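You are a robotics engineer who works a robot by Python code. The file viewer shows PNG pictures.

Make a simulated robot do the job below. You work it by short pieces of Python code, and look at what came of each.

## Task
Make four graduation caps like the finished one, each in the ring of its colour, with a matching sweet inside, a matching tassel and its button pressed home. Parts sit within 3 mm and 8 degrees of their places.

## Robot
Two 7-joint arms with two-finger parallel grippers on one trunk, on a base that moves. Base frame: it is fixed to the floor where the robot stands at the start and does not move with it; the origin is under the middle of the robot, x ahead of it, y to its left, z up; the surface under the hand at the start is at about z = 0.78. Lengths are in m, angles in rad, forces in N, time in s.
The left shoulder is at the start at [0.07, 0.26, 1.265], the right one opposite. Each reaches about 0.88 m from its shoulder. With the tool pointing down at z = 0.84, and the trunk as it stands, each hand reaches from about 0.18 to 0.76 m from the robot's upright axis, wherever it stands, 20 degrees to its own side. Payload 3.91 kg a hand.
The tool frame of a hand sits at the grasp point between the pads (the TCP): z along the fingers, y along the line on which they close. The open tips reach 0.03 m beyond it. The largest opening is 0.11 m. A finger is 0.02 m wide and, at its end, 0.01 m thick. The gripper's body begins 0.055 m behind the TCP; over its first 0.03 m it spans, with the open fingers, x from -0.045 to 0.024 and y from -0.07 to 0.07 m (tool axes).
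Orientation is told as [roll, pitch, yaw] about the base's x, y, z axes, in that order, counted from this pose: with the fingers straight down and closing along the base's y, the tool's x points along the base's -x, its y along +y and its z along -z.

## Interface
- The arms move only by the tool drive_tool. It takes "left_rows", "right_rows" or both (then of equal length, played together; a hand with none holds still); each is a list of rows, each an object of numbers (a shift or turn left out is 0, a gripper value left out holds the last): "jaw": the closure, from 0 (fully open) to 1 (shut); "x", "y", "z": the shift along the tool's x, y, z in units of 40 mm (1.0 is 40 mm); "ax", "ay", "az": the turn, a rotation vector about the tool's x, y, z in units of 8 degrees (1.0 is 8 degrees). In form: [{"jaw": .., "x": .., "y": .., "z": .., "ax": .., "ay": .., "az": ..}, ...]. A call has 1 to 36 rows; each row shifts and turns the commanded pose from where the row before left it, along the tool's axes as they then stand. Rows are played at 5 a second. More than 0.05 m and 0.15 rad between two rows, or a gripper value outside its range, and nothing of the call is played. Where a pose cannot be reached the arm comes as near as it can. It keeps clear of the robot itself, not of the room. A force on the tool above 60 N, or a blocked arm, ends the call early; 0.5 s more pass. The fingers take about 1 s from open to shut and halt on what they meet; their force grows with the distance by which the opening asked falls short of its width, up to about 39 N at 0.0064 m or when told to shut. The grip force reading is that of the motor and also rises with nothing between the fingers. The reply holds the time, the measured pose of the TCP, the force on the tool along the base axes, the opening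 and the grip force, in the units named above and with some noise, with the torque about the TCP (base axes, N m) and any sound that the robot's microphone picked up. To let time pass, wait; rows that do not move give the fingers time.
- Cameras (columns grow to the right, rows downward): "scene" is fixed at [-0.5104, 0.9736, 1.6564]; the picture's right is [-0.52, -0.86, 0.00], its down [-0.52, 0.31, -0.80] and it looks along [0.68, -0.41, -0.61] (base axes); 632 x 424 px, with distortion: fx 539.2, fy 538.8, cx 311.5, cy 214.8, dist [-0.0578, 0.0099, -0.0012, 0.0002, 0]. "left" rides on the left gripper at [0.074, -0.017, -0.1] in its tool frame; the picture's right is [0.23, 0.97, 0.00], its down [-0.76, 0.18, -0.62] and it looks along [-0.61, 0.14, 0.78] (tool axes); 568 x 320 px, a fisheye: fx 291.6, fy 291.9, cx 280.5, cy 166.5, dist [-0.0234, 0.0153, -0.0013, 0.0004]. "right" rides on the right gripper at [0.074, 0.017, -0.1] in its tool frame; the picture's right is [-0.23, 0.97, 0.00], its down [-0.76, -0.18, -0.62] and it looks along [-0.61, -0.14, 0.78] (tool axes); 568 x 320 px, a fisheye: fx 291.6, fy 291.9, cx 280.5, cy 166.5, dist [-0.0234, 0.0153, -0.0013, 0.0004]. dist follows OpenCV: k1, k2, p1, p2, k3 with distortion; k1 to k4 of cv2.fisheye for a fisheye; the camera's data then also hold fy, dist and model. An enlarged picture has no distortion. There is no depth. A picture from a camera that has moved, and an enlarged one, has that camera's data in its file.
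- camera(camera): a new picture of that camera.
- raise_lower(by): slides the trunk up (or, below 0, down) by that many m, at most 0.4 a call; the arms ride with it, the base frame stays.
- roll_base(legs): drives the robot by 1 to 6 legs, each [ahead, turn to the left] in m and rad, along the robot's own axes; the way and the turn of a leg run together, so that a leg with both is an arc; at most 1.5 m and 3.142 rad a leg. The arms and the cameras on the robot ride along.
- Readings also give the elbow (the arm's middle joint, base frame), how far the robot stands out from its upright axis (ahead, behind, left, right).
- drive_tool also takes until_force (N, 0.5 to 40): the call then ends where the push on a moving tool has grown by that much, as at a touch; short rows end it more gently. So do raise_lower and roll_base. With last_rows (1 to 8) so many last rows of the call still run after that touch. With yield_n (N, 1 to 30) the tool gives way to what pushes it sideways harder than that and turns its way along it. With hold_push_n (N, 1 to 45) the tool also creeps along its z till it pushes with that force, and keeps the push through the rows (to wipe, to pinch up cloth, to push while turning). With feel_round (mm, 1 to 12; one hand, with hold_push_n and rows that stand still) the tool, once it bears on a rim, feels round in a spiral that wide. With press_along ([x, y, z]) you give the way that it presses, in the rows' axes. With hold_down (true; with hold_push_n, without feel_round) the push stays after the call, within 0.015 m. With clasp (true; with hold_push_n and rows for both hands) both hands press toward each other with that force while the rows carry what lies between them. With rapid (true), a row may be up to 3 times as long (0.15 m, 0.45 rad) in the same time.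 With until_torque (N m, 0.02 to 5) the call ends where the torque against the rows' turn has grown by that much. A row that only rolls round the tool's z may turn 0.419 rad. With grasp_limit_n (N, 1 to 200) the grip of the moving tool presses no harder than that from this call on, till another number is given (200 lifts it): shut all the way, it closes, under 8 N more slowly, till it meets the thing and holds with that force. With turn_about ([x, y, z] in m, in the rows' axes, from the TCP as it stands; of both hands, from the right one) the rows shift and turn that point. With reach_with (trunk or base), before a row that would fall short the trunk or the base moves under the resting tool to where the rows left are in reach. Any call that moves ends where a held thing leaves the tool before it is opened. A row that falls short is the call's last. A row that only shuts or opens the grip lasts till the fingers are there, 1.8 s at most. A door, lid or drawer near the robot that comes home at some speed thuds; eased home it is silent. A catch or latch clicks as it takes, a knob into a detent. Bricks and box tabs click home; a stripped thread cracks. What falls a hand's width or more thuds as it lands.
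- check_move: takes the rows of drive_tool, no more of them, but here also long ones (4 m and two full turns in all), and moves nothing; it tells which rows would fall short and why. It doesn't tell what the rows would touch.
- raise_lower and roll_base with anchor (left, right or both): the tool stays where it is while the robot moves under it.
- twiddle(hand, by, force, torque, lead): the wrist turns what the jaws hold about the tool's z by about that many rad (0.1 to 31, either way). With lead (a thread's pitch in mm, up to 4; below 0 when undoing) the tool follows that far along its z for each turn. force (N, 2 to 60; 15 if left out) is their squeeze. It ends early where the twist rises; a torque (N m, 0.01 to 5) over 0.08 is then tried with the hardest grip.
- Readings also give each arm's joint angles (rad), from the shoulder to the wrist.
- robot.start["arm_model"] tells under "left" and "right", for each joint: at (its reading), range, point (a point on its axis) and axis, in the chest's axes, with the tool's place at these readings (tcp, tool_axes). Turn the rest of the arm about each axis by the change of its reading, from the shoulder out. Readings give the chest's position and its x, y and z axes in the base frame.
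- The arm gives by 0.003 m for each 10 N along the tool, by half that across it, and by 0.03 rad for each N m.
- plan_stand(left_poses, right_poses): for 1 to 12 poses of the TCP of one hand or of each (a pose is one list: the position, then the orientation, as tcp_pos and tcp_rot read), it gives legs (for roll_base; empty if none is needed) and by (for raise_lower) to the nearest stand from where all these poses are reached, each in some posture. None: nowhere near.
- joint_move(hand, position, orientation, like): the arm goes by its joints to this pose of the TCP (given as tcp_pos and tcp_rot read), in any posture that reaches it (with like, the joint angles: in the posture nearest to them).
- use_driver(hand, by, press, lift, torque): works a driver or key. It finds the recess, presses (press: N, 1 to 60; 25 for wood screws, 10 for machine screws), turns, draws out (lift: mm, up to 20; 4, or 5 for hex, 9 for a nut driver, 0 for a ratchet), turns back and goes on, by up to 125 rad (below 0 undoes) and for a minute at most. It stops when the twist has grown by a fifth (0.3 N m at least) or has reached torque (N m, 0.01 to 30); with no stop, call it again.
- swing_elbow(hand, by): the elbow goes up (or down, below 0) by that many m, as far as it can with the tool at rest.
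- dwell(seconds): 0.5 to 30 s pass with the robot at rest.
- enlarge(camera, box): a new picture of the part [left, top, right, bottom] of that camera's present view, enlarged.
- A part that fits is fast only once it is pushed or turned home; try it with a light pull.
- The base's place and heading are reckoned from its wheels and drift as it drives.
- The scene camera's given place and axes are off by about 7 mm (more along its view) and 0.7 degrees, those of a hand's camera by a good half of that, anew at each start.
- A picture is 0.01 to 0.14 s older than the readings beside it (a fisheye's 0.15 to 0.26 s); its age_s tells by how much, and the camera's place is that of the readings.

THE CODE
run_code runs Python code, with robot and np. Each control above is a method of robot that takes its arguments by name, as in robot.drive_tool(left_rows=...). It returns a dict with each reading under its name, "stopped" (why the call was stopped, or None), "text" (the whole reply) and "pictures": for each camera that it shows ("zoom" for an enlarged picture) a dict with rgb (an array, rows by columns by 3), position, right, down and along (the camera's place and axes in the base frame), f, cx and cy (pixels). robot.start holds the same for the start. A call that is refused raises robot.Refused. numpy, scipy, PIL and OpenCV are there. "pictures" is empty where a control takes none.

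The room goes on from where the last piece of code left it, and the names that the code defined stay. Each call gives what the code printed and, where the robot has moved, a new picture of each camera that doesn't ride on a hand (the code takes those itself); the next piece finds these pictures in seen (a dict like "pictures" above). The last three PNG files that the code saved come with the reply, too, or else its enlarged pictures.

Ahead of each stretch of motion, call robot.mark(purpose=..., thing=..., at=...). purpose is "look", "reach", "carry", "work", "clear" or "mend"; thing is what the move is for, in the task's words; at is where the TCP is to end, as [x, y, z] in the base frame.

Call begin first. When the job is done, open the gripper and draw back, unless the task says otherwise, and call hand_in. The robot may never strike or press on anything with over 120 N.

Request:
begin()

```text
The code runs in /workdir/runs/start0.
time: 0.0
left_tcp_pos: [0.4292, 0.4072, 1.1291]
left_tcp_rot: [0.0, 0.0, 0.0]
left_wrist_force: [-0.4, -0.3, -0.5]
left_torque: [0.0, 0.0, 0.01]
left_opening: 0.1098
left_gripper_force: 0.1
left_joint angles: [-0.639, 2.239, 0.67, 2.1, -1.22, 0.403, 2.59]
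left_elbow: [0.2396, 0.5458, 1.4528]
right_tcp_pos: [0.5548, -0.01, 1.0261]
right_tcp_rot: [0.0, -0.001, 0.0]
right_wrist_force: [0.4, -0.4, 0.0]
right_torque: [0.03, -0.03, 0.02]
right_opening: 0.1101
right_gripper_force: 0.1
right_joint angles: [2.068, -0.19, -2.442, 1.454, -0.639, 0.585, -3.005]
right_elbow: [0.4002, -0.1684, 1.4215]
trunk travel left (down, up): [-0.775, 0.165]
robot x, y, heading: [0.0043, 0.0012, -0.003]
stands out: [0.602, 0.284, 0.628, 0.326]
chest position: [0.0011, -0.0, 1.2644]
chest axes: [[1.0, 0.0, -0.0002], [0.0, 1.0, -0.0002], [0.0002, 0.0002, 1.0]]
at 0 s; pictures: scene
```

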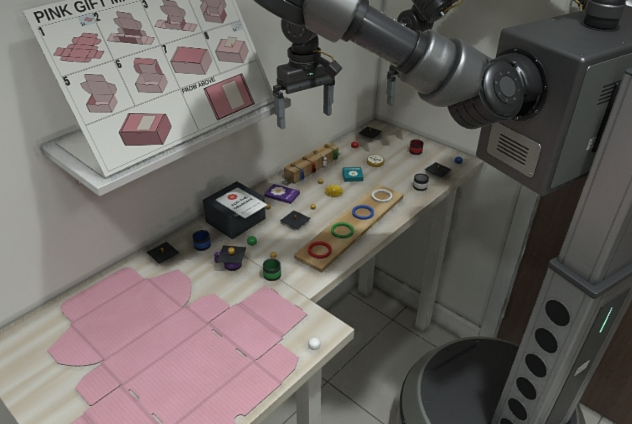

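```python
from PIL import Image
import cv2, os
print(robot.start.keys())
print(robot.start['arm_model'])
def save(rgb,name,s=1):
    im=Image.fromarray(rgb.astype(np.uint8))
    if s!=1: im=im.resize((int(im.width*s),int(im.height*s)),Image.LANCZOS)
    im.save(name)
r=robot.enlarge(camera='scene',box=[135,190,315,310]); z1=r['pictures']['zoom']; save(z1['rgb'],'z1.png'); print(z1['rgb'].shape, {k:v for k,v in z1.items() if k!='rgb'})
r=robot.enlarge(camera='scene',box=[260,130,420,280]); z2=r['pictures']['zoom']; save(z2['rgb'],'z2.png')
r=robot.enlarge(camera='scene',box=[330,110,480,210]); z3=r['pictures']['zoom']; save(z3['rgb'],'z3.png')
```

```text
dict_keys(['stopped', 'text', 'time', 'left_tcp_pos', 'left_tcp_rot', 'left_wrist_force', 'left_torque', 'left_opening', 'left_gripper_force', 'left_joint angles', 'left_elbow', 'right_tcp_pos', 'right_tcp_rot', 'right_wrist_force', 'right_torque', 'right_opening', 'right_gripper_force', 'right_joint angles', 'right_elbow', 'trunk travel left (down, up)', 'robot x, y, heading', 'stands out', 'chest position', 'chest axes', 'pictures', 'arm_model'])
{'left': {'at': [-0.63792, 2.23908, 0.67108, 2.10033, -1.22068, 0.40265, 2.58989], 'range': [[-1.15192, 2.96706], [-0.40143, 2.56563], [-2.56563, 2.56563], [0.03491, 2.51327], [-1.46608, 1.46608], [-2.00713, 2.00713], [-3.00197, 3.00197]], 'point': [[0.0698, 0.1875, 0.0001], [0.0698, 0.2599, 0.0001], [0.1117, 0.349, 0.0567], [0.2379, 0.5449, 0.1863], [0.4032, 0.3907, 0.1252], [0.429, 0.4067, 0.0538], [0.4291, 0.4067, -0.0012]], 'axis': [[0.0, -1.0, -0.0002], [0.8034, 0.0001, -0.5954], [-0.3689, -0.7848, -0.4979], [0.1335, 0.4854, -0.864], [-0.7831, -0.4827, -0.3922], [-0.5248, 0.8513, 0.0001], [-0.0003, -0.0003, 1.0]], 'slides': [False, False, False, False, False, False, False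], 'tcp': [0.4291, 0.4067, -0.1362], 'tool_axes': [[-1.0, -0.0006, -0.0003], [-0.0006, 1.0, 0.0003], [0.0003, 0.0003, -1.0]]}, 'right': {'at': [2.06909, -0.18954, -2.44119, 1.45368, -0.63862, 0.58399, -3.00546], 'range': [[-1.15192, 2.96706], [-0.40143, 2.56563], [-2.56563, 2.56563], [0.03491, 2.51327], [-1.46608, 1.46608], [-2.00713, 2.00713], [-3.00197, 3.00197]], 'point': [[0.0698, -0.1881, 0.0], [0.0698, -0.2604, 0.0], [0.1677, -0.239, 0.0533], [0.4042, -0.1695, 0.1551], [0.5129, -0.015, 0.0168], [0.5553, -0.0092, -0.0479], [0.5553, -0.0092, -0.1029]], 'axis': [[0.0, -1.0, -0.0002], [0.4781, 0.0002, -0.8783], [0.8626, 0.1884, 0.4695], [-0.4347, 0.7508, 0.4973], [0.8264, 0.1131, 0.5516], [-0.1357, 0.9907, 0.0002], [0.0002, 0.0002, -1.0]], 'slides': [False, False, False, False, False, False, False], 'tcp': [0.5553, -0.0091, -0.2379], 'tool_axes': [[-1.0, 0.0, -0.0002], [0.0, 1.0, 0.0002], [0.0002, 0.0002, -1.0]]}}
(421, 632, 3) {'position': array([-0.5104,  0.9736,  1.6564]), 'right': array([-0.5172, -0.8559,  0.    ]), 'down': array([-0.5184,  0.3133, -0.7957]), 'along': array([ 0.681 , -0.4115, -0.6057]), 'f': 1876.8, 'cx': 619.5, 'cy': 86.5, 'age_s': 0.037}
at 0 s; pictures: z1.png, z2.png, z3.png
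```

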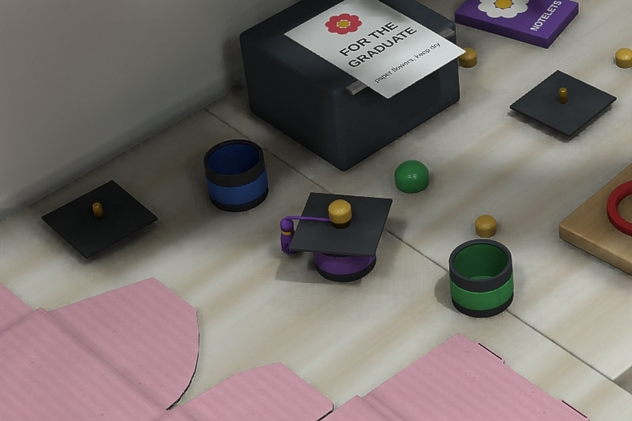

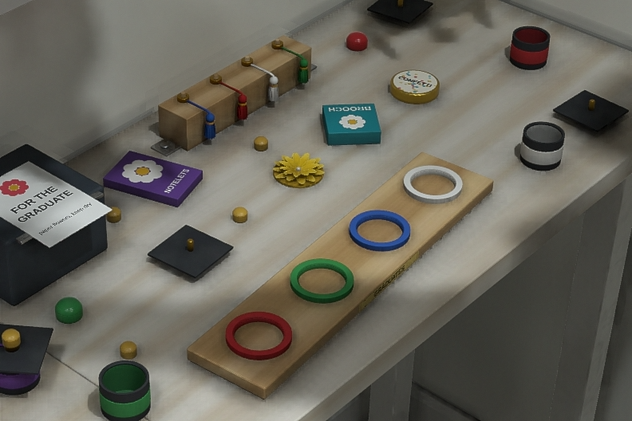

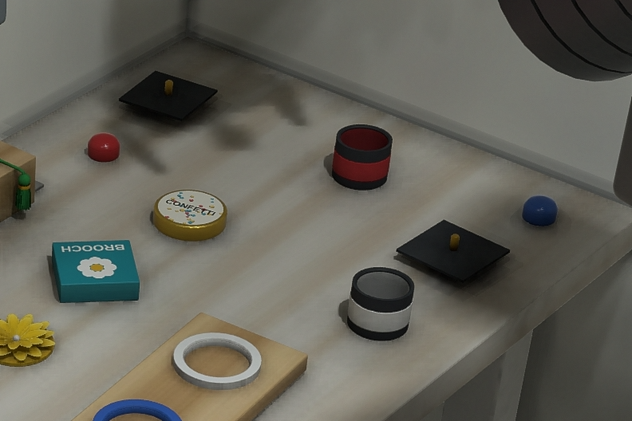

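```python
l0=robot.camera(camera='left')['pictures']['left']; r0=robot.camera(camera='right')['pictures']['right']
save(l0['rgb'],'l0.png',2); save(r0['rgb'],'r0.png',2)
print({k:v for k,v in l0.items() if k!='rgb'});print({k:v for k,v in r0.items() if k!='rgb'})
s0=robot.camera(camera='scene')['pictures']['scene'];print({k:v for k,v in s0.items() if k!='rgb'})
save(s0['rgb'],'s0.png',2)
```

```text
{'position': array([0.3549, 0.3879, 1.2286]), 'right': array([-0.2274,  0.9738,  0.001 ]), 'down': array([0.7617, 0.1773, 0.6231]), 'along': array([ 0.6066,  0.1425, -0.7821]), 'f': 291.6, 'cx': 280.5, 'cy': 166.5, 'fy': 291.9, 'dist': array([-0.0234,  0.0153, -0.0013,  0.0004]), 'model': 'fisheye', 'age_s': 0.232}
{'position': array([0.4823, 0.0086, 1.1282]), 'right': array([2.285e-01, 9.736e-01, 3.000e-04]), 'down': array([ 0.7612, -0.1788,  0.6233]), 'along': array([ 0.6069, -0.1422, -0.7819]), 'f': 291.6, 'cx': 280.5, 'cy': 166.5, 'fy': 291.9, 'dist': array([-0.0234,  0.0153, -0.0013,  0.0004]), 'model': 'fisheye', 'age_s': 0.154}
{'position': array([-0.5104,  0.9736,  1.6564]), 'right': array([-0.5172, -0.8559,  0.    ]), 'down': array([-0.5184,  0.3133, -0.7957]), 'along': array([ 0.681 , -0.4115, -0.6057]), 'f': 539.2, 'cx': 311.5, 'cy': 214.8, 'fy': 538.8, 'dist': array([-0.0578,  0.0099, -0.0012,  0.0002,  0.    ]), 'model': 'radial', 'age_s': 0.037}
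at 0 s; pictures: l0.png, r0.png, s0.png
```

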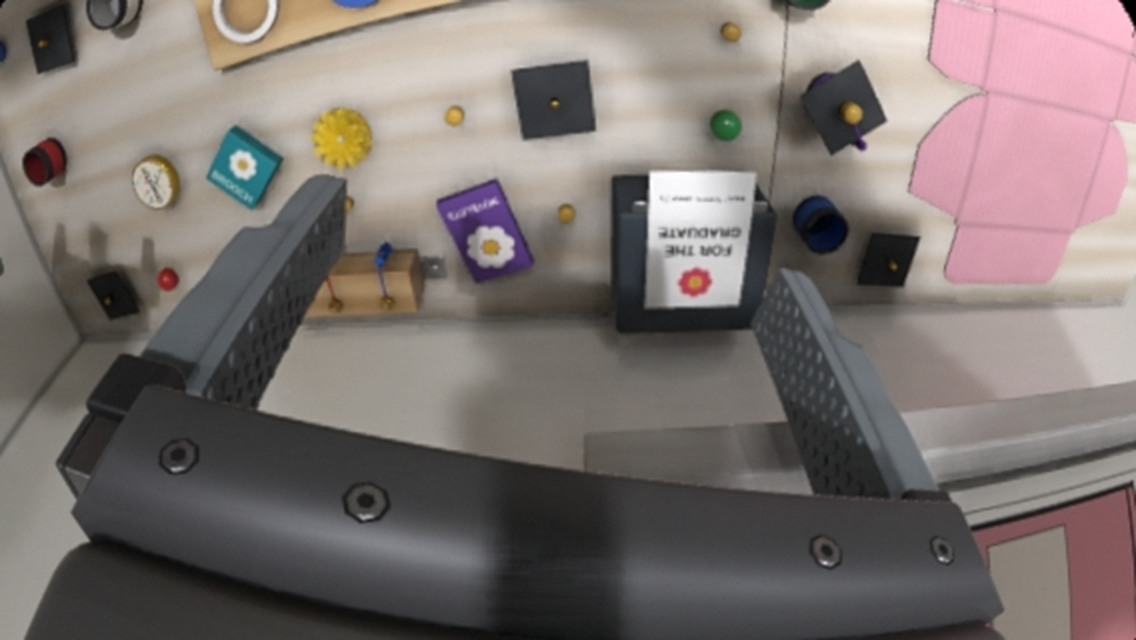

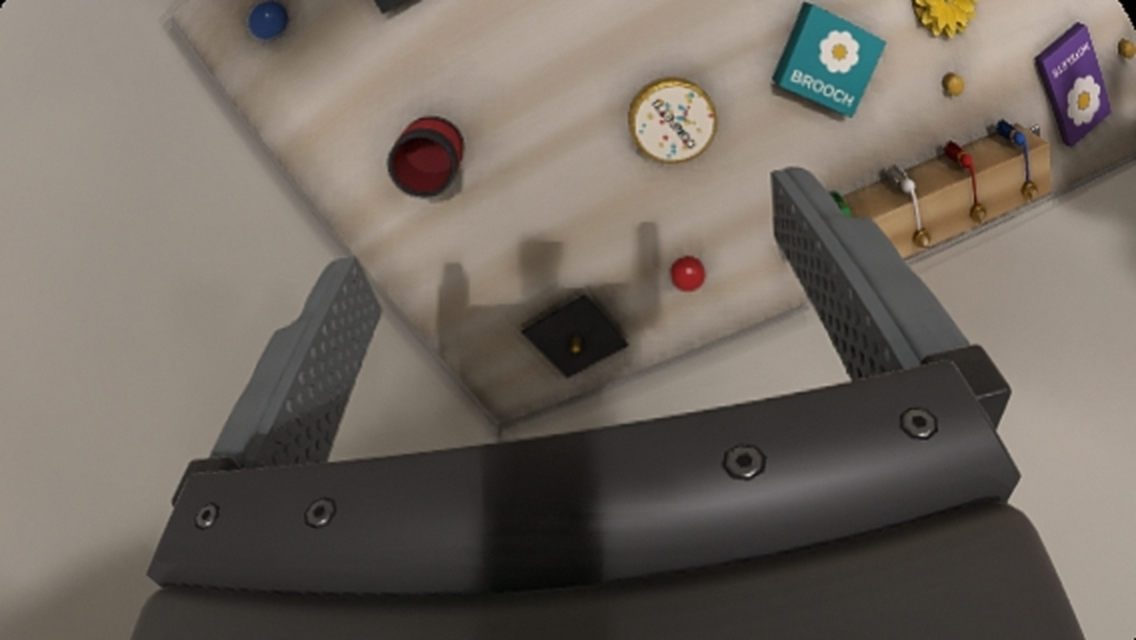

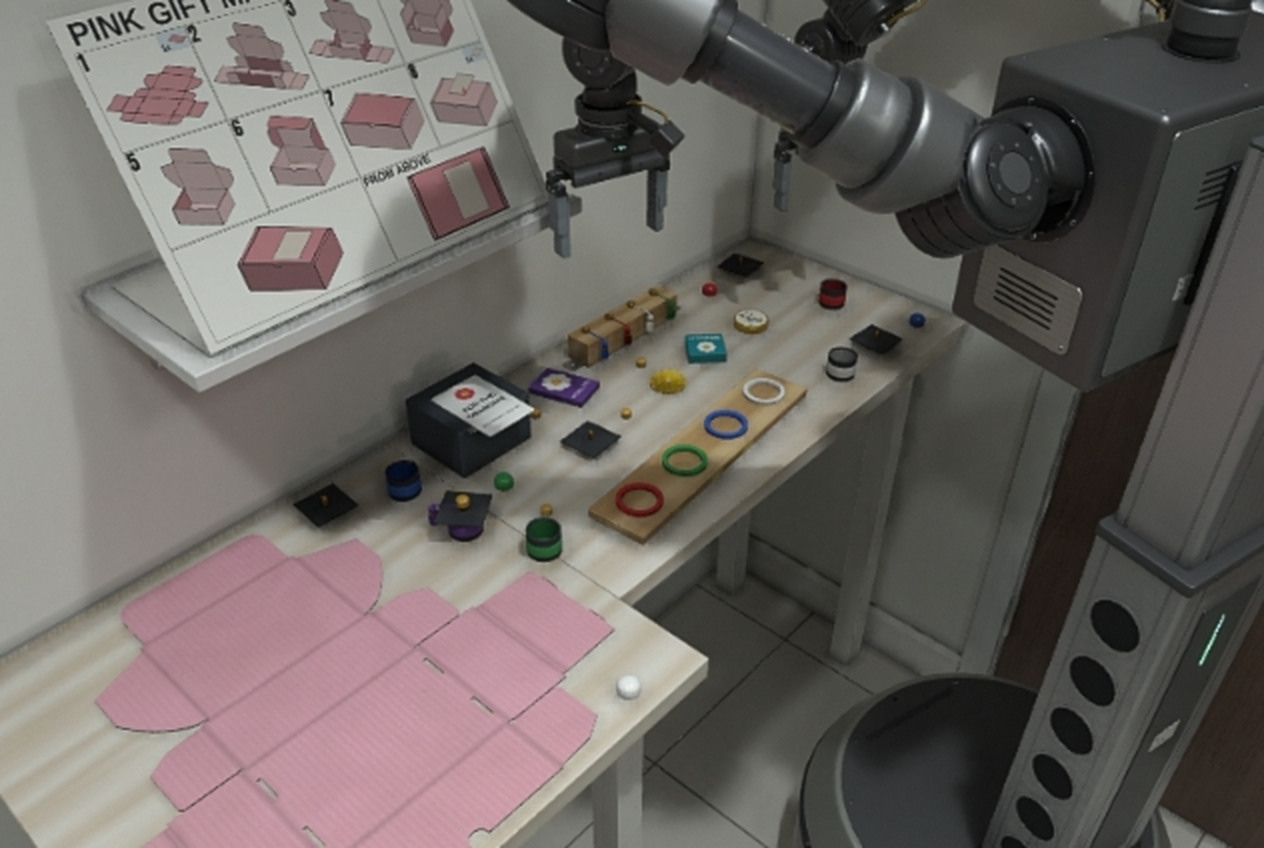

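```python
def zoom(cam,box,name=None,s=1):
    p=robot.enlarge(camera=cam,box=box)['pictures']['zoom']
    if name: save(p['rgb'],name,s)
    return p
za=zoom('scene',[205,235,265,275],'za.png',1.5)
zb=zoom('scene',[275,135,350,190],'zb.png',1.5)
zc=zoom('left',[385,15,465,85],'zc.png',1.5)
```

```text
at 0 s; pictures: za.png, zb.png, zc.png
```

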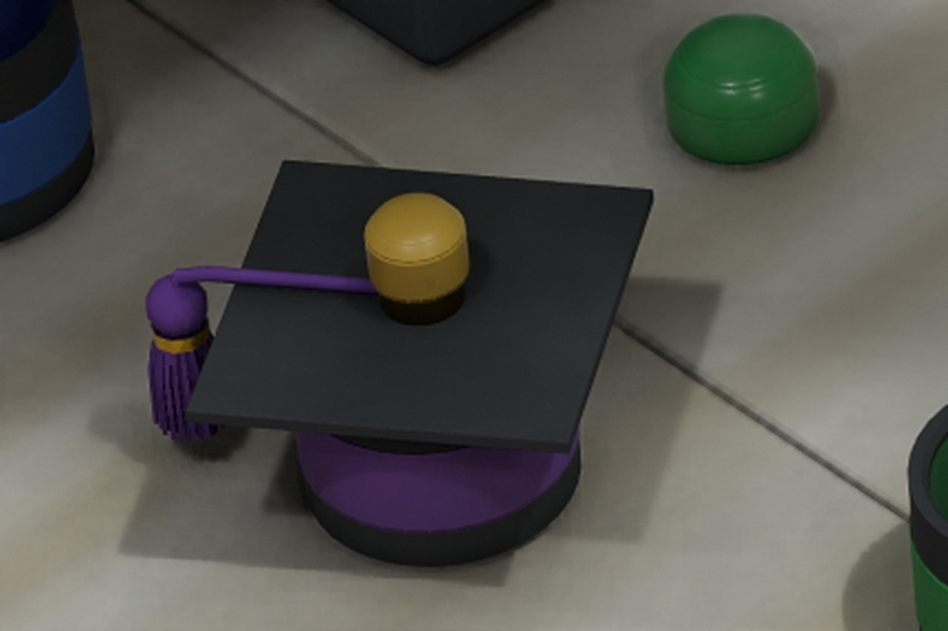

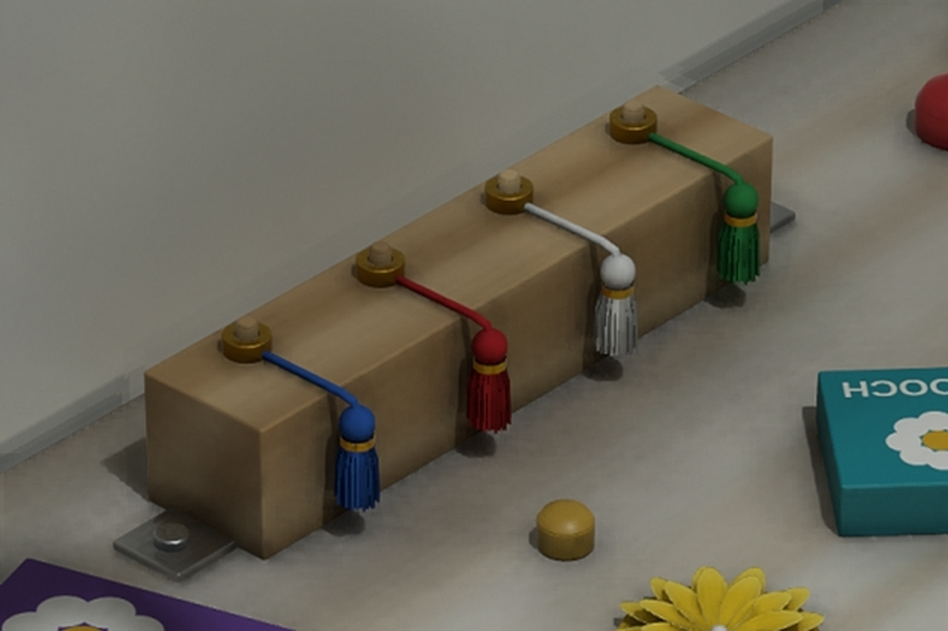

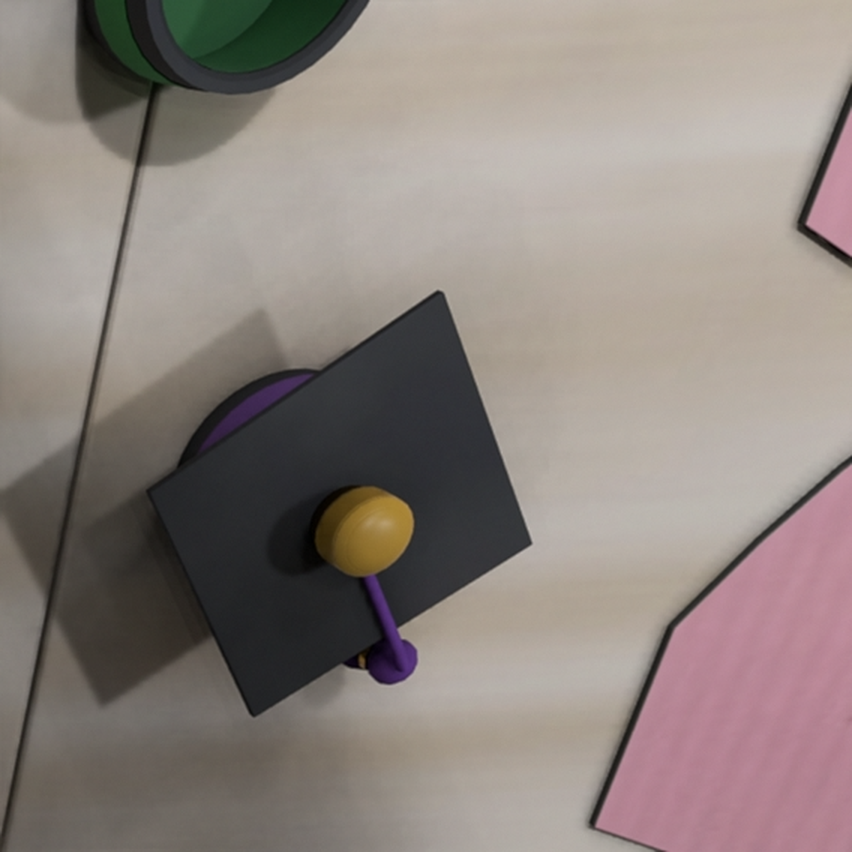

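```python
zd=zoom('scene',[325,205,405,265],'zd.png',1.5)
ze=zoom('scene',[272,198,322,238],'ze.png',1.5)
zf=zoom('scene',[245,245,305,285],'zf.png',1.5)
```

```text
at 0 s; pictures: zd.png, ze.png, zf.png
```

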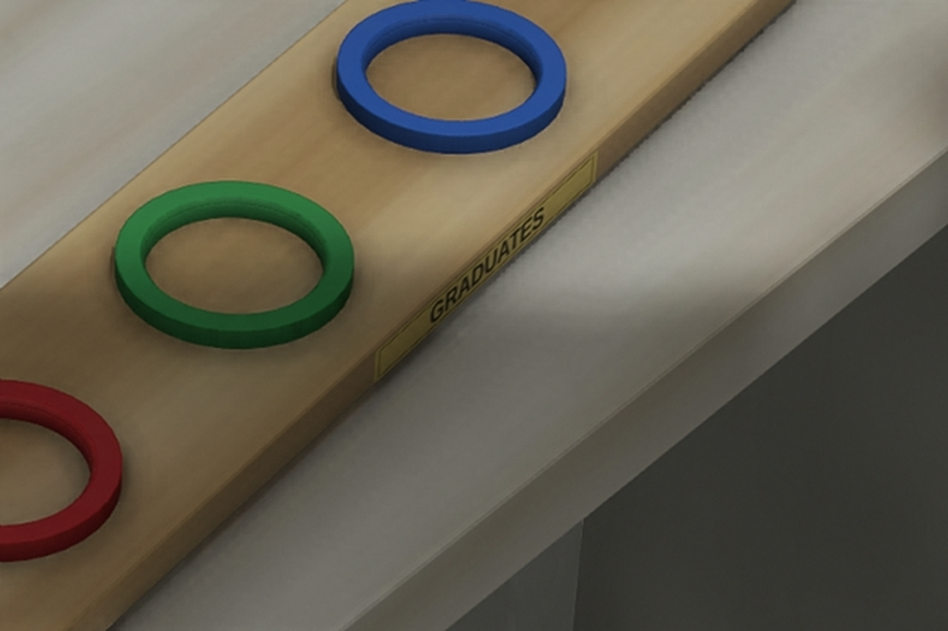

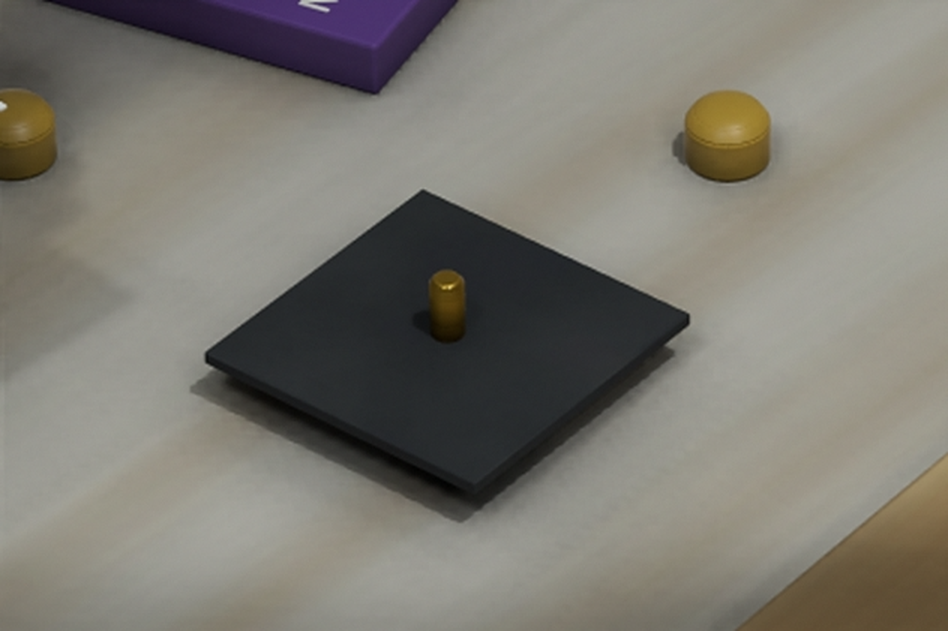

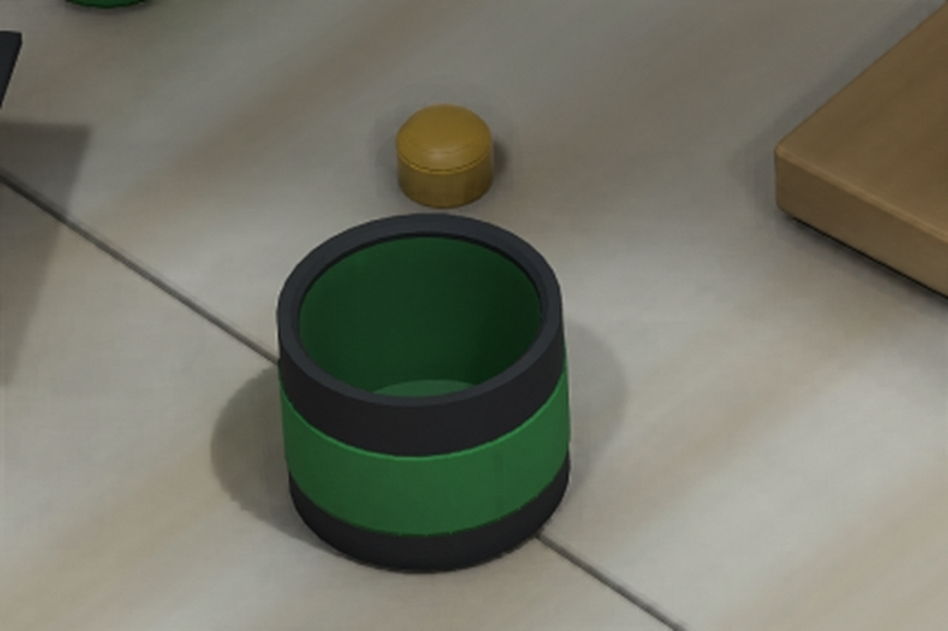

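```python
from scipy.spatial.transform import Rotation as Rot
from scipy.optimize import least_squares
np.set_printoptions(precision=4,suppress=True,linewidth=150)
def camR(p): return np.array([p['right'],p['down'],p['along']]).T
def norm_xy(p,uv):
    uv=np.atleast_2d(np.array(uv,float))
    K=np.array([[p['f'],0,p['cx']],[0,p.get('fy',p['f']),p['cy']],[0,0,1]])
    m=p.get('model')
    if m=='fisheye':
        xd=(uv[:,0]-p['cx'])/K[0,0]; yd=(uv[:,1]-p['cy'])/K[1,1]
        td=np.hypot(xd,yd); t=td.copy(); k=p['dist']
        for i in range(30):
            t=td/(1+k[0]*t**2+k[1]*t**4+k[2]*t**6+k[3]*t**8)
        s=np.sin(t)/np.maximum(td,1e-12)
        return np.c_[xd*s,yd*s,np.cos(t)]
    elif m=='radial':
        n=cv2.undistortPoints(uv.reshape(-1,1,2),K,np.array(p['dist'],float)).reshape(-1,2)
    else:
        n=np.c_[(uv[:,0]-p['cx'])/K[0,0],(uv[:,1]-p['cy'])/K[1,1]]
    d=np.c_[n,np.ones(len(n))]
    return d/np.linalg.norm(d,axis=1,keepdims=True)
def rays(p,uv): return norm_xy(p,uv)@camR(p).T
def onz(p,uv,z):
    d=rays(p,uv); o=np.array(p['position'])
    P=o+d*((z-o[2])/d[:,2])[:,None]
    return P[0] if np.ndim(uv)==1 else P
def proj(p,P):
    one=np.ndim(P)==1
    P=np.atleast_2d(np.array(P,float)); c=(P-np.array(p['position']))@np.linalg.inv(camR(p)).T
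    m=p.get('model'); fy=p.get('fy',p['f'])
    if m=='fisheye':
        r=np.hypot(c[:,0],c[:,1]); t=np.arctan2(r,c[:,2]); k=p['dist']
        td=t*(1+k[0]*t**2+k[1]*t**4+k[2]*t**6+k[3]*t**8)
        x=c[:,0]/np.maximum(r,1e-12)*td; y=c[:,1]/np.maximum(r,1e-12)*td
    else:
        x=c[:,0]/c[:,2]; y=c[:,1]/c[:,2]
        if m=='radial':
            k1,k2,p1,p2,k3=p['dist']; r2=x*x+y*y; s=1+k1*r2+k2*r2**2+k3*r2**3
            x,y=x*s+2*p1*x*y+p2*(r2+2*x*x), y*s+p1*(r2+2*y*y)+2*p2*x*y
    uv=np.c_[p['cx']+p['f']*x,p['cy']+fy*y]
    return uv[0] if one else uv
def tri(obs):
    A=np.zeros((3,3));b=np.zeros(3)
    for p,uv in obs:
        d=rays(p,uv)[0];M=np.eye(3)-np.outer(d,d);A+=M;b+=M@np.array(p['position'])
    X=np.linalg.solve(A,b)
    res=[np.linalg.norm(np.cross(rays(p,uv)[0],X-np.array(p['position']))) for p,uv in obs]
    return X,np.array(res)
S={'cup_green':(544,548,.79),'cup_blue':(404,488,.79),'cup_white':(841,370,.79),'cup_red':(832,300,.79),
'sw_green':(504,482,.79),'sw_white':(628,688,.79),'sw_red':(709,290,.79),'sw_blue':(917,321,.79),
'bd1':(325,505,.79),'bd2':(591,439,.79),'bd3':(741,265,.79),'bd4':(876,338,.79),
'bt1':(546,511,.785),'bt2':(536,413,.785),'bt3':(626,413,.785),'bt4':(641,363,.785),
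'ring_red':(640,498,.795),'ring_green':(684,460,.795),'ring_blue':(726,424,.795),'ring_white':(763,390,.795),'model':(463,511,.82)}
for k,(u,v,z) in S.items(): print(k,onz(s0,((u+.5)/2-.5,(v+.5)/2-.5),z))
def h(u,v,s=2): return ((u+.5)/s-.5,(v+.5)/s-.5)
print(tri([(s0,h(504,482)),(l0,h(726,125))]))
print(tri([(s0,h(709,290)),(l0,h(168,279)),(r0,h(688,273))]))
print(tri([(l0,h(168,279)),(r0,h(688,273))]))
print(tri([(s0,h(626,413)),(l0,h(455,116))]))
print(tri([(s0,h(917,321)),(r0,h(268,20))]))
```

```text
cup_green [0.3178 0.581  0.79  ]
cup_blue [0.5029 0.6799 0.79  ]
cup_white [0.4241 0.0443 0.79  ]
cup_red [ 0.584  -0.0729  0.79  ]
sw_green [0.4492 0.5681 0.79  ]
sw_white [0.0922 0.6042 0.79  ]
sw_red [0.7101 0.0761 0.79  ]
sw_blue [ 0.4673 -0.1445  0.79  ]
bd1 [0.5227 0.7752 0.79  ]
bd2 [0.4693 0.4315 0.79  ]
bd3 [ 0.751 -0.017  0.79 ]
bd4 [ 0.463 -0.057  0.79 ]
bt1 [0.379  0.5462 0.785 ]
bt2 [0.564  0.4638 0.785 ]
bt3 [0.5005 0.3588 0.785 ]
bt4 [0.594  0.2765 0.785 ]
ring_red [0.3307 0.4419 0.795 ]
ring_green [0.3644 0.355  0.795 ]
ring_blue [0.3991 0.2649 0.795 ]
ring_white [0.4366 0.1752 0.795 ]
model [0.3933 0.6465 0.82  ]
(array([0.4666, 0.5572, 0.7707]), array([0.0038, 0.0038]))
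(array([0.7262, 0.0486, 0.7774]), array([0.0131, 0.0115, 0.0045]))
(array([0.7142, 0.0458, 0.7911]), array([0.0021, 0.0021]))
(array([0.5151, 0.3413, 0.7681]), array([0.0074, 0.0074]))
(array([ 0.4738, -0.164 ,  0.7842]), array([0.0092, 0.0092]))
at 0 s; pictures: none, as the robot has not moved
```

```python
for i in range(4):
    r=robot.camera(camera='right')
    p=r['pictures']['right']
    print(r.get('right_tcp_pos'),r.get('right_tcp_rot'),p['position'],p['along'],p['right'])
print(r.keys()); print(r['text'])
for i in range(3):
    r=robot.camera(camera='left')
    p=r['pictures']['left']
    print(r.get('left_tcp_pos'),r.get('left_tcp_rot'),p['position'],p['along'],p['right'])
print({k:v for k,v in zc.items() if k!='rgb'},zc['rgb'].shape)
print([m for m in dir(robot) if not m.startswith('_')])
```

```text
None None [0.4823 0.0086 1.1282] [ 0.6069 -0.1422 -0.7819] [0.2285 0.9736 0.0003]
None None [0.4823 0.0086 1.1282] [ 0.6069 -0.1422 -0.7819] [0.2285 0.9736 0.0003]
None None [0.4823 0.0086 1.1282] [ 0.6069 -0.1422 -0.7819] [0.2285 0.9736 0.0003]
None None [0.4823 0.0086 1.1282] [ 0.6069 -0.1422 -0.7819] [0.2285 0.9736 0.0003]
dict_keys(['stopped', 'text', 'taken', 'pictures'])
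taken
None None [0.3549 0.3879 1.2286] [ 0.6066  0.1425 -0.7821] [-0.2274  0.9738  0.001 ]
None None [0.3549 0.3879 1.2286] [ 0.6066  0.1425 -0.7821] [-0.2274  0.9738  0.001 ]
None None [0.3549 0.3879 1.2286] [ 0.6066  0.1425 -0.7821] [-0.2274  0.9738  0.001 ]
{'position': array([0.3549, 0.3879, 1.2286]), 'right': array([-0.2274,  0.9738,  0.001 ]), 'down': array([0.7617, 0.1773, 0.6231]), 'along': array([ 0.6066,  0.1425, -0.7821]), 'f': 1258.3, 'cx': -487.1, 'cy': 906.5, 'age_s': 0.232} (568, 568, 3)
['Refused', 'start']
at 0 s; pictures: none, as the robot has not moved
```

```python
def Rtool(rpy): return Rot.from_euler('xyz',rpy).as_matrix()@np.diag([-1,1,-1.])
def draw(p,pts,name,s=1,lines=(),col=(255,0,255)):
    im=cv2.resize(p['rgb'].astype(np.uint8),None,fx=s,fy=s,interpolation=cv2.INTER_CUBIC).copy()
    for P in pts:
        u=(proj(p,P)+.5)*s-.5
        cv2.drawMarker(im,(int(round(u[0])),int(round(u[1]))),col,cv2.MARKER_CROSS,10,1)
    for L in lines:
        u=(proj(p,np.array(L))+.5)*s-.5
        if np.all(np.abs(u)<1e5): cv2.polylines(im,[np.round(u*16).astype(np.int32)],False,col,1,cv2.LINE_AA,4)
    if name: Image.fromarray(im).save(name)
    return im
def finger_lines(t,R,op):
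    Ls=[]
    for sg in (1,-1):
        y=sg*op/2
        Ls.append([t+R@np.array(q) for q in [(.01,y,-.01),(.01,y,.03),(-.01,y,.03),(-.01,y,-.01)]])
        Ls.append([t+R@np.array(q) for q in [(.01,y,.03),(.01,y+sg*.01,.03),(.01,y+sg*.01,0.0)]])
    return Ls
st=robot.start
tl=np.array(st['left_tcp_pos']);Rl=Rtool(st['left_tcp_rot'])
fa=zoom('left',[125,75,195,145]);fb=zoom('left',[365,120,435,190])
a=draw(fa,[],None,1,finger_lines(tl,Rl,.11));b=draw(fb,[],None,1,finger_lines(tl,Rl,.11))
Image.fromarray(np.hstack([a,b])).save('fl.png')
tr=np.array(st['right_tcp_pos']);Rr=Rtool(st['right_tcp_rot'])
fc=zoom('right',[135,115,205,185]);fd=zoom('right',[370,70,440,140])
a=draw(fc,[],None,1,finger_lines(tr,Rr,.11));b=draw(fd,[],None,1,finger_lines(tr,Rr,.11))
Image.fromarray(np.hstack([a,b])).save('fr.png')
```

```text
at 0 s; pictures: fl.png, fr.png
```

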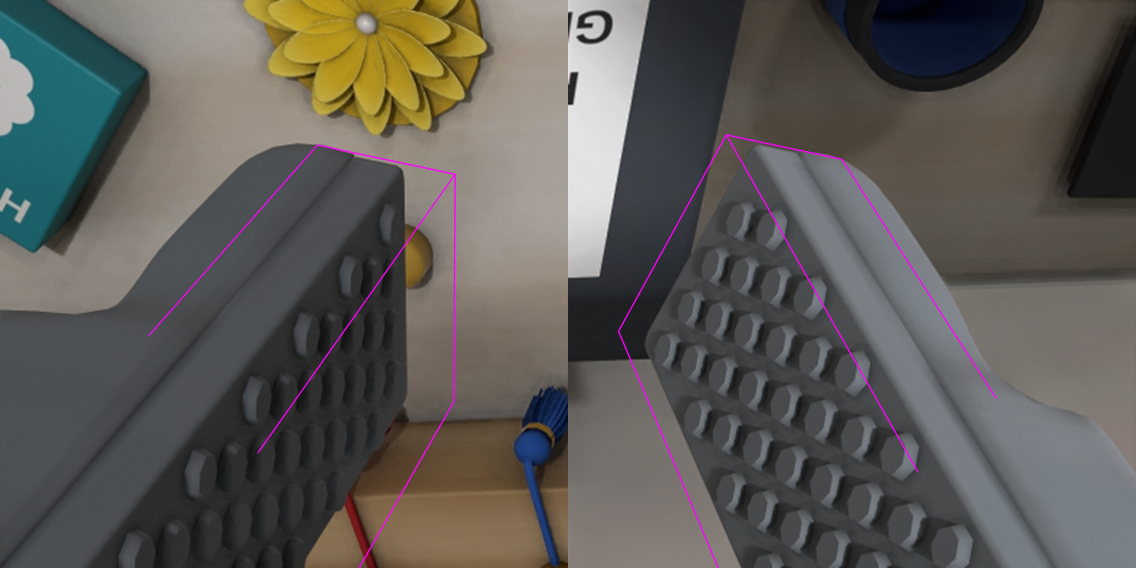

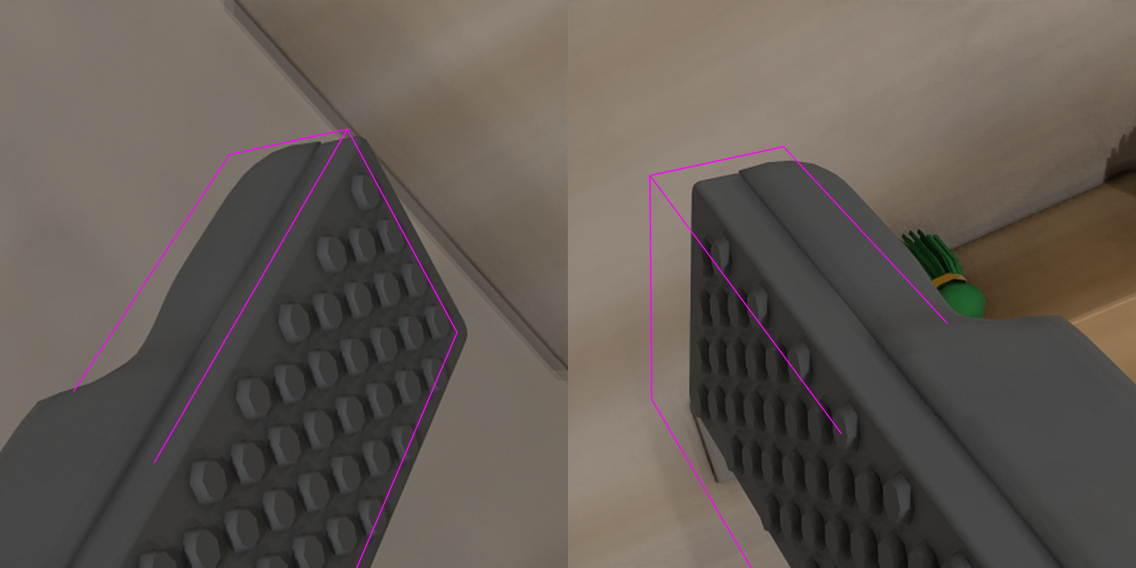

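```python
def ortho(p,x0,x1,y0,y1,z,res,grid=None):
    # up = +x, left = +y
    xs=np.arange(x1,x0,-res); ys=np.arange(y1,y0,-res)
    X,Y=np.meshgrid(xs,ys,indexing='ij')
    P=np.c_[X.ravel(),Y.ravel(),np.full(X.size,z)]
    uv=proj(p,P)
    c=(P-p['position'])@np.array(p['along'])
    uv[c<0.01]=-1e4
    im=cv2.remap(p['rgb'].astype(np.uint8),uv[:,0].reshape(X.shape).astype(np.float32),uv[:,1].reshape(X.shape).astype(np.float32),cv2.INTER_CUBIC)
    if grid:
        for gx in np.arange(np.ceil(x0/grid)*grid,x1,grid):
            r=int(round((x1-gx)/res)); cv2.line(im,(0,r),(im.shape[1],r),(0,255,255),1); cv2.putText(im,'%.3f'%gx,(2,r-2),0,.4,(255,255,0),1)
        for gy in np.arange(np.ceil(y0/grid)*grid,y1,grid):
            c=int(round((y1-gy)/res)); cv2.line(im,(c,0),(c,im.shape[0]),(0,255,255),1); cv2.putText(im,'%.3f'%gy,(c+2,12),0,.4,(255,255,0),1)
    return im
for n,p in (('os',s0),('ol',l0),('or',r0)):
    Image.fromarray(ortho(p,-.15,.9,-.35,1.05,.78,.00125,.1)).save(n+'.png')
```

```text
at 0 s; pictures: os.png, ol.png, or.png
```

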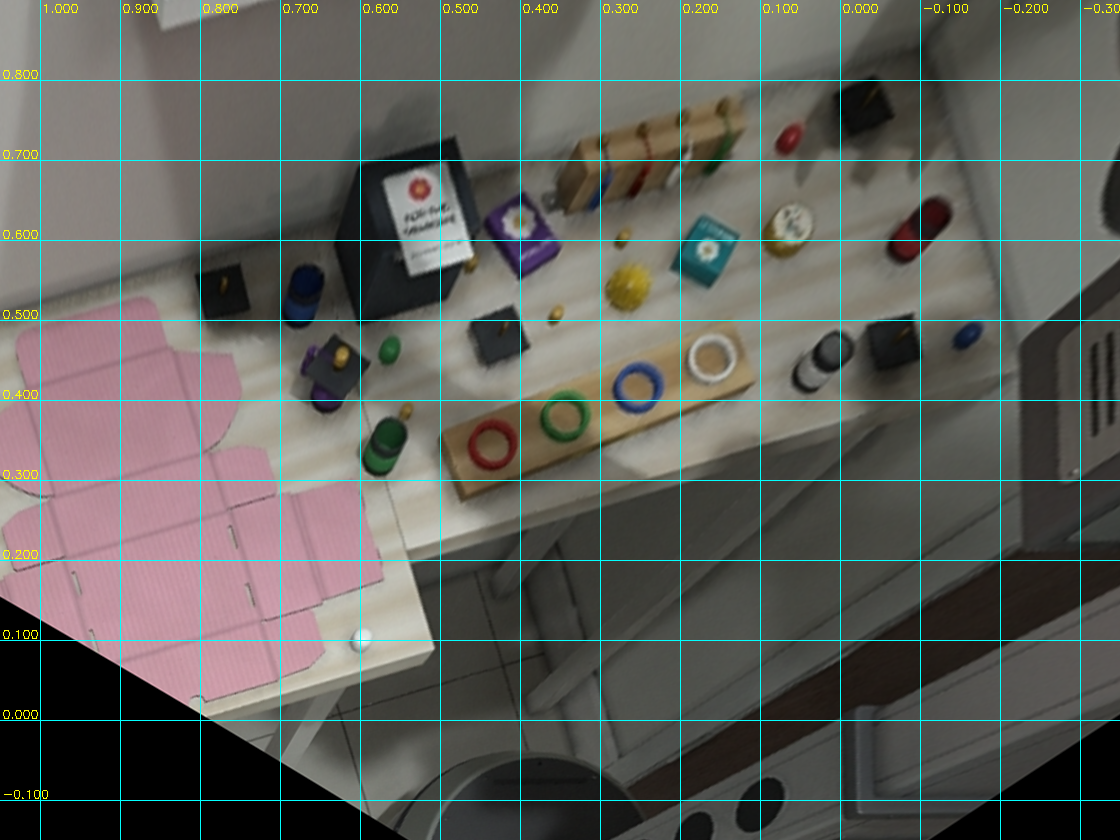

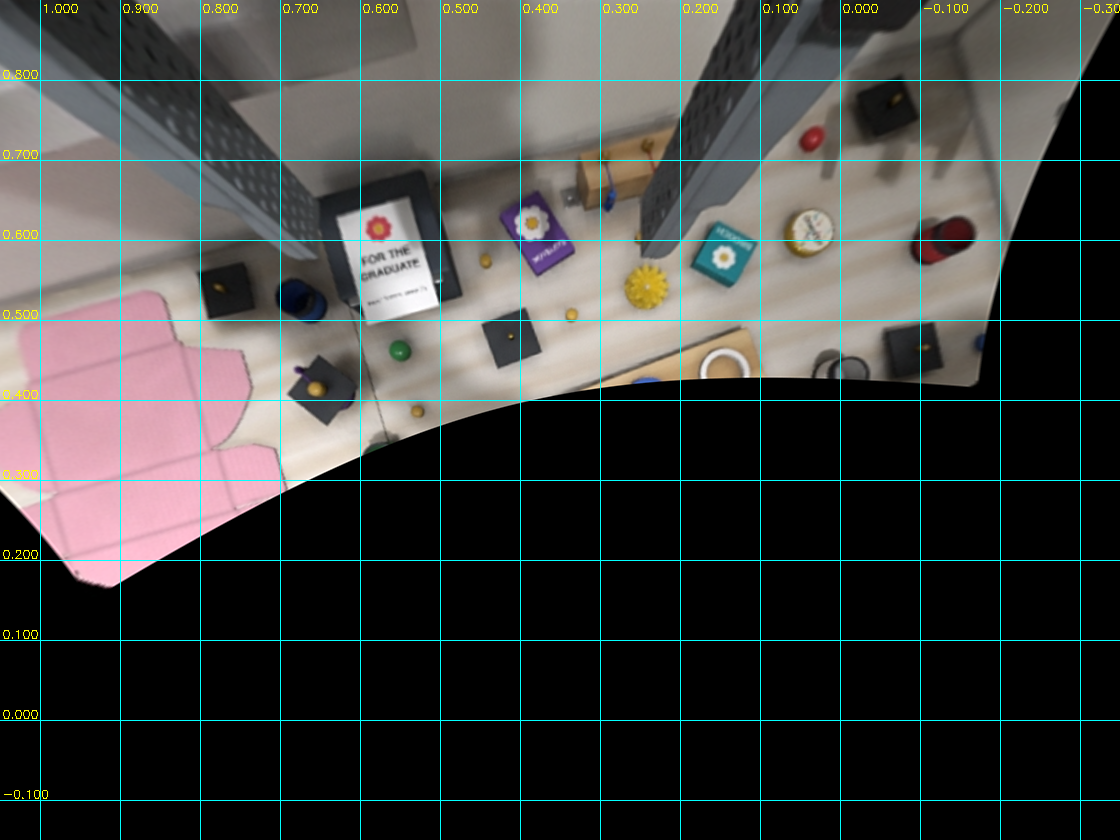

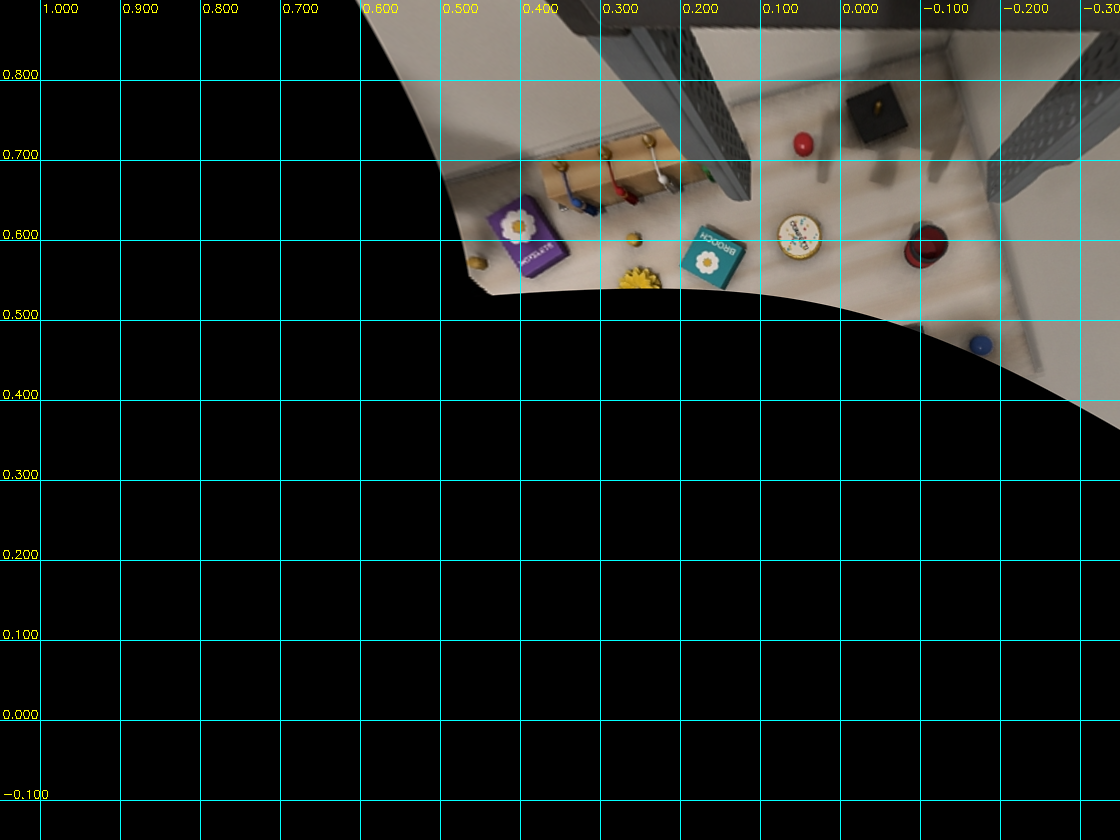

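```python
sa=zoom('scene',[30,60,300,240],'sa.png',1.5)
sb=zoom('left',[270,140,568,320],'sb.png',1.5)
sc=zoom('scene',[330,60,632,424],'sc.png',1.5)
print(sa['rgb'].shape,sb['rgb'].shape,sc['rgb'].shape)
```

```text
(421, 632, 3) (568, 568, 3) (421, 632, 3)
at 0 s; pictures: sa.png, sb.png, sc.png
```

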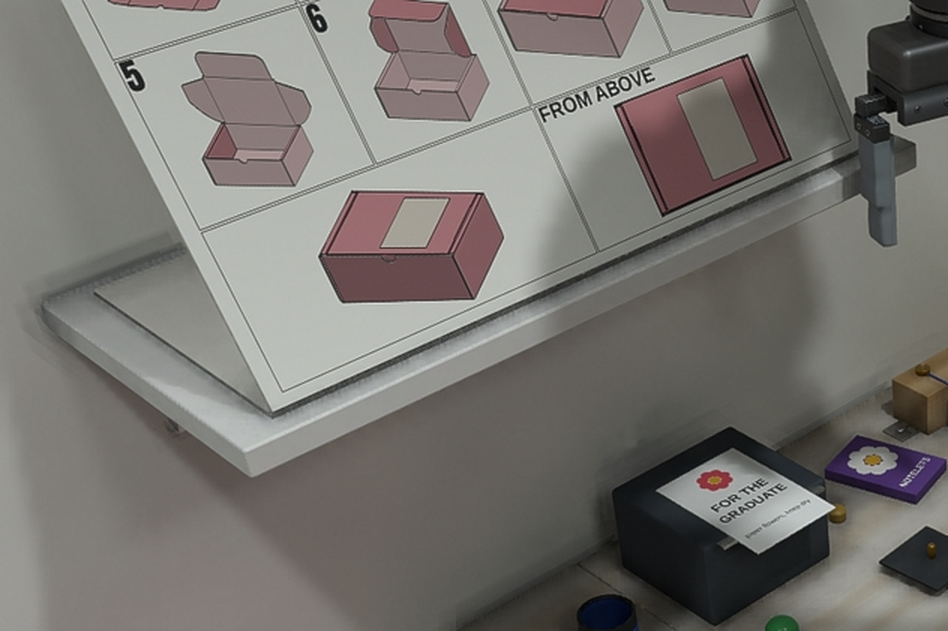

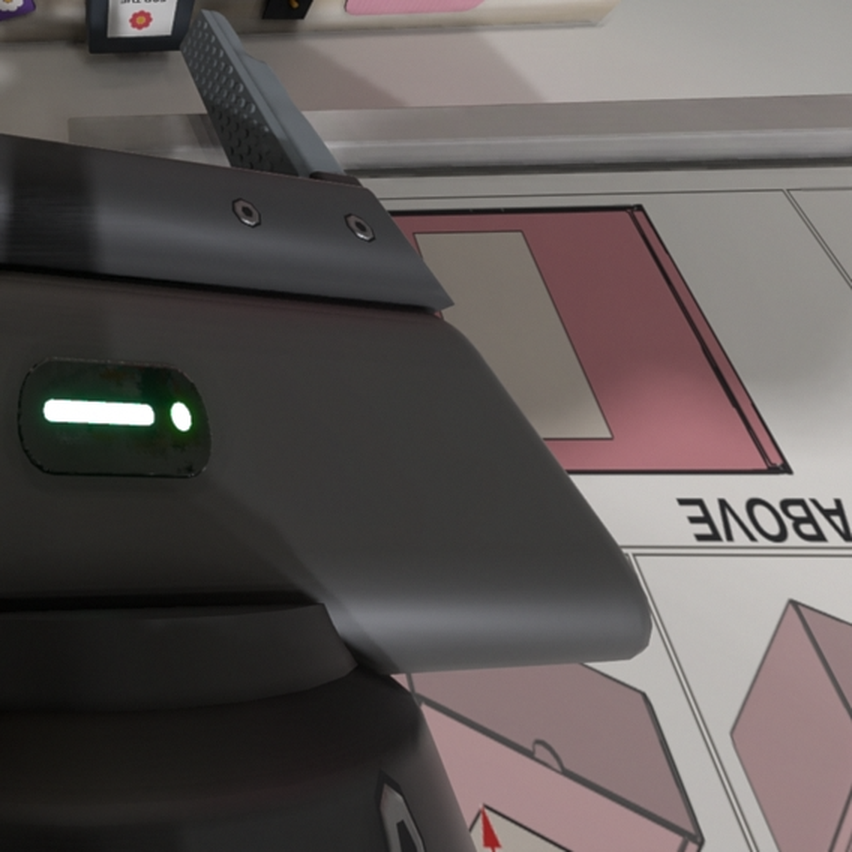

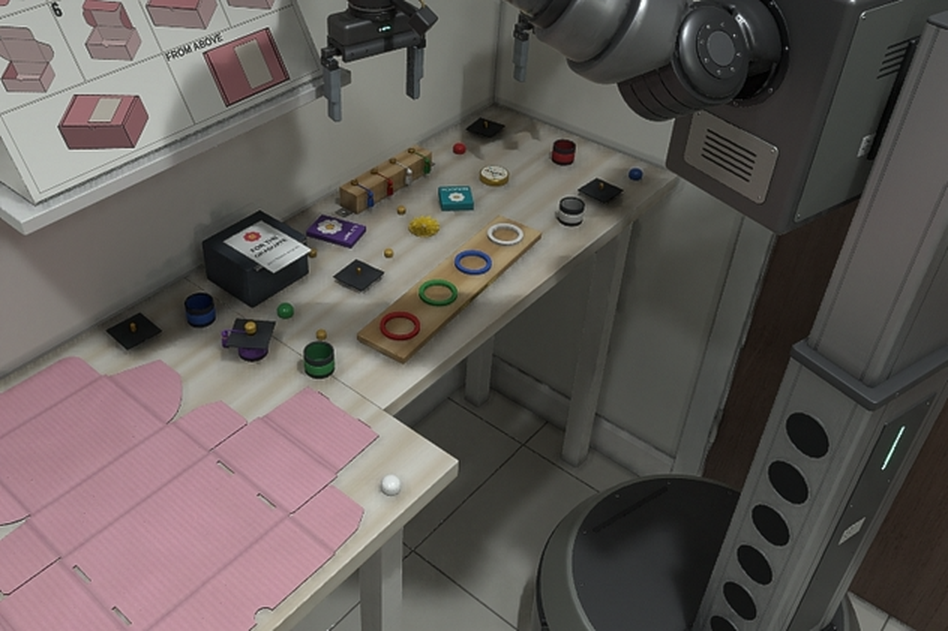

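```python
import time
def zat(cam,raw,P,half=30):
    u=proj(raw,P)
    W,H=raw['rgb'].shape[1],raw['rgb'].shape[0]
    hx=half*(1.5 if cam=='scene' else 1); hy=half
    cx=np.clip(u[0],hx,W-hx); cy=np.clip(u[1],hy,H-hy)
    return zoom(cam,[int(round(cx-hx)),int(round(cy-hy)),int(round(cx+hx)),int(round(cy+hy))])
pts={'sw_red':(.72,.05,.785),'bd3':(.76,-.04,.79),'brooch':(.58,.16,.79),'note':(.61,.40,.79),'confetti':(.605,.05,.79),'cup_red':(.59,-.1,.8)}
rows=[];ZZ={}
for k,P in pts.items():
    row=[]
    for cam,raw in (('scene',s0),('left',l0),('right',r0)):
        z=zat(cam,raw,np.array(P),25 if cam!='scene' else 22); ZZ[k,cam]=z
        row.append(ortho(z,P[0]-.05,P[0]+.05,P[1]-.05,P[1]+.05,P[2],.1/320)[:320,:320])
    rows.append(np.hstack(row))
Image.fromarray(np.vstack(rows[:3])).save('a.png');Image.fromarray(np.vstack(rows[3:])).save('b.png')
```

```text
at 0 s; pictures: a.png, b.png
```

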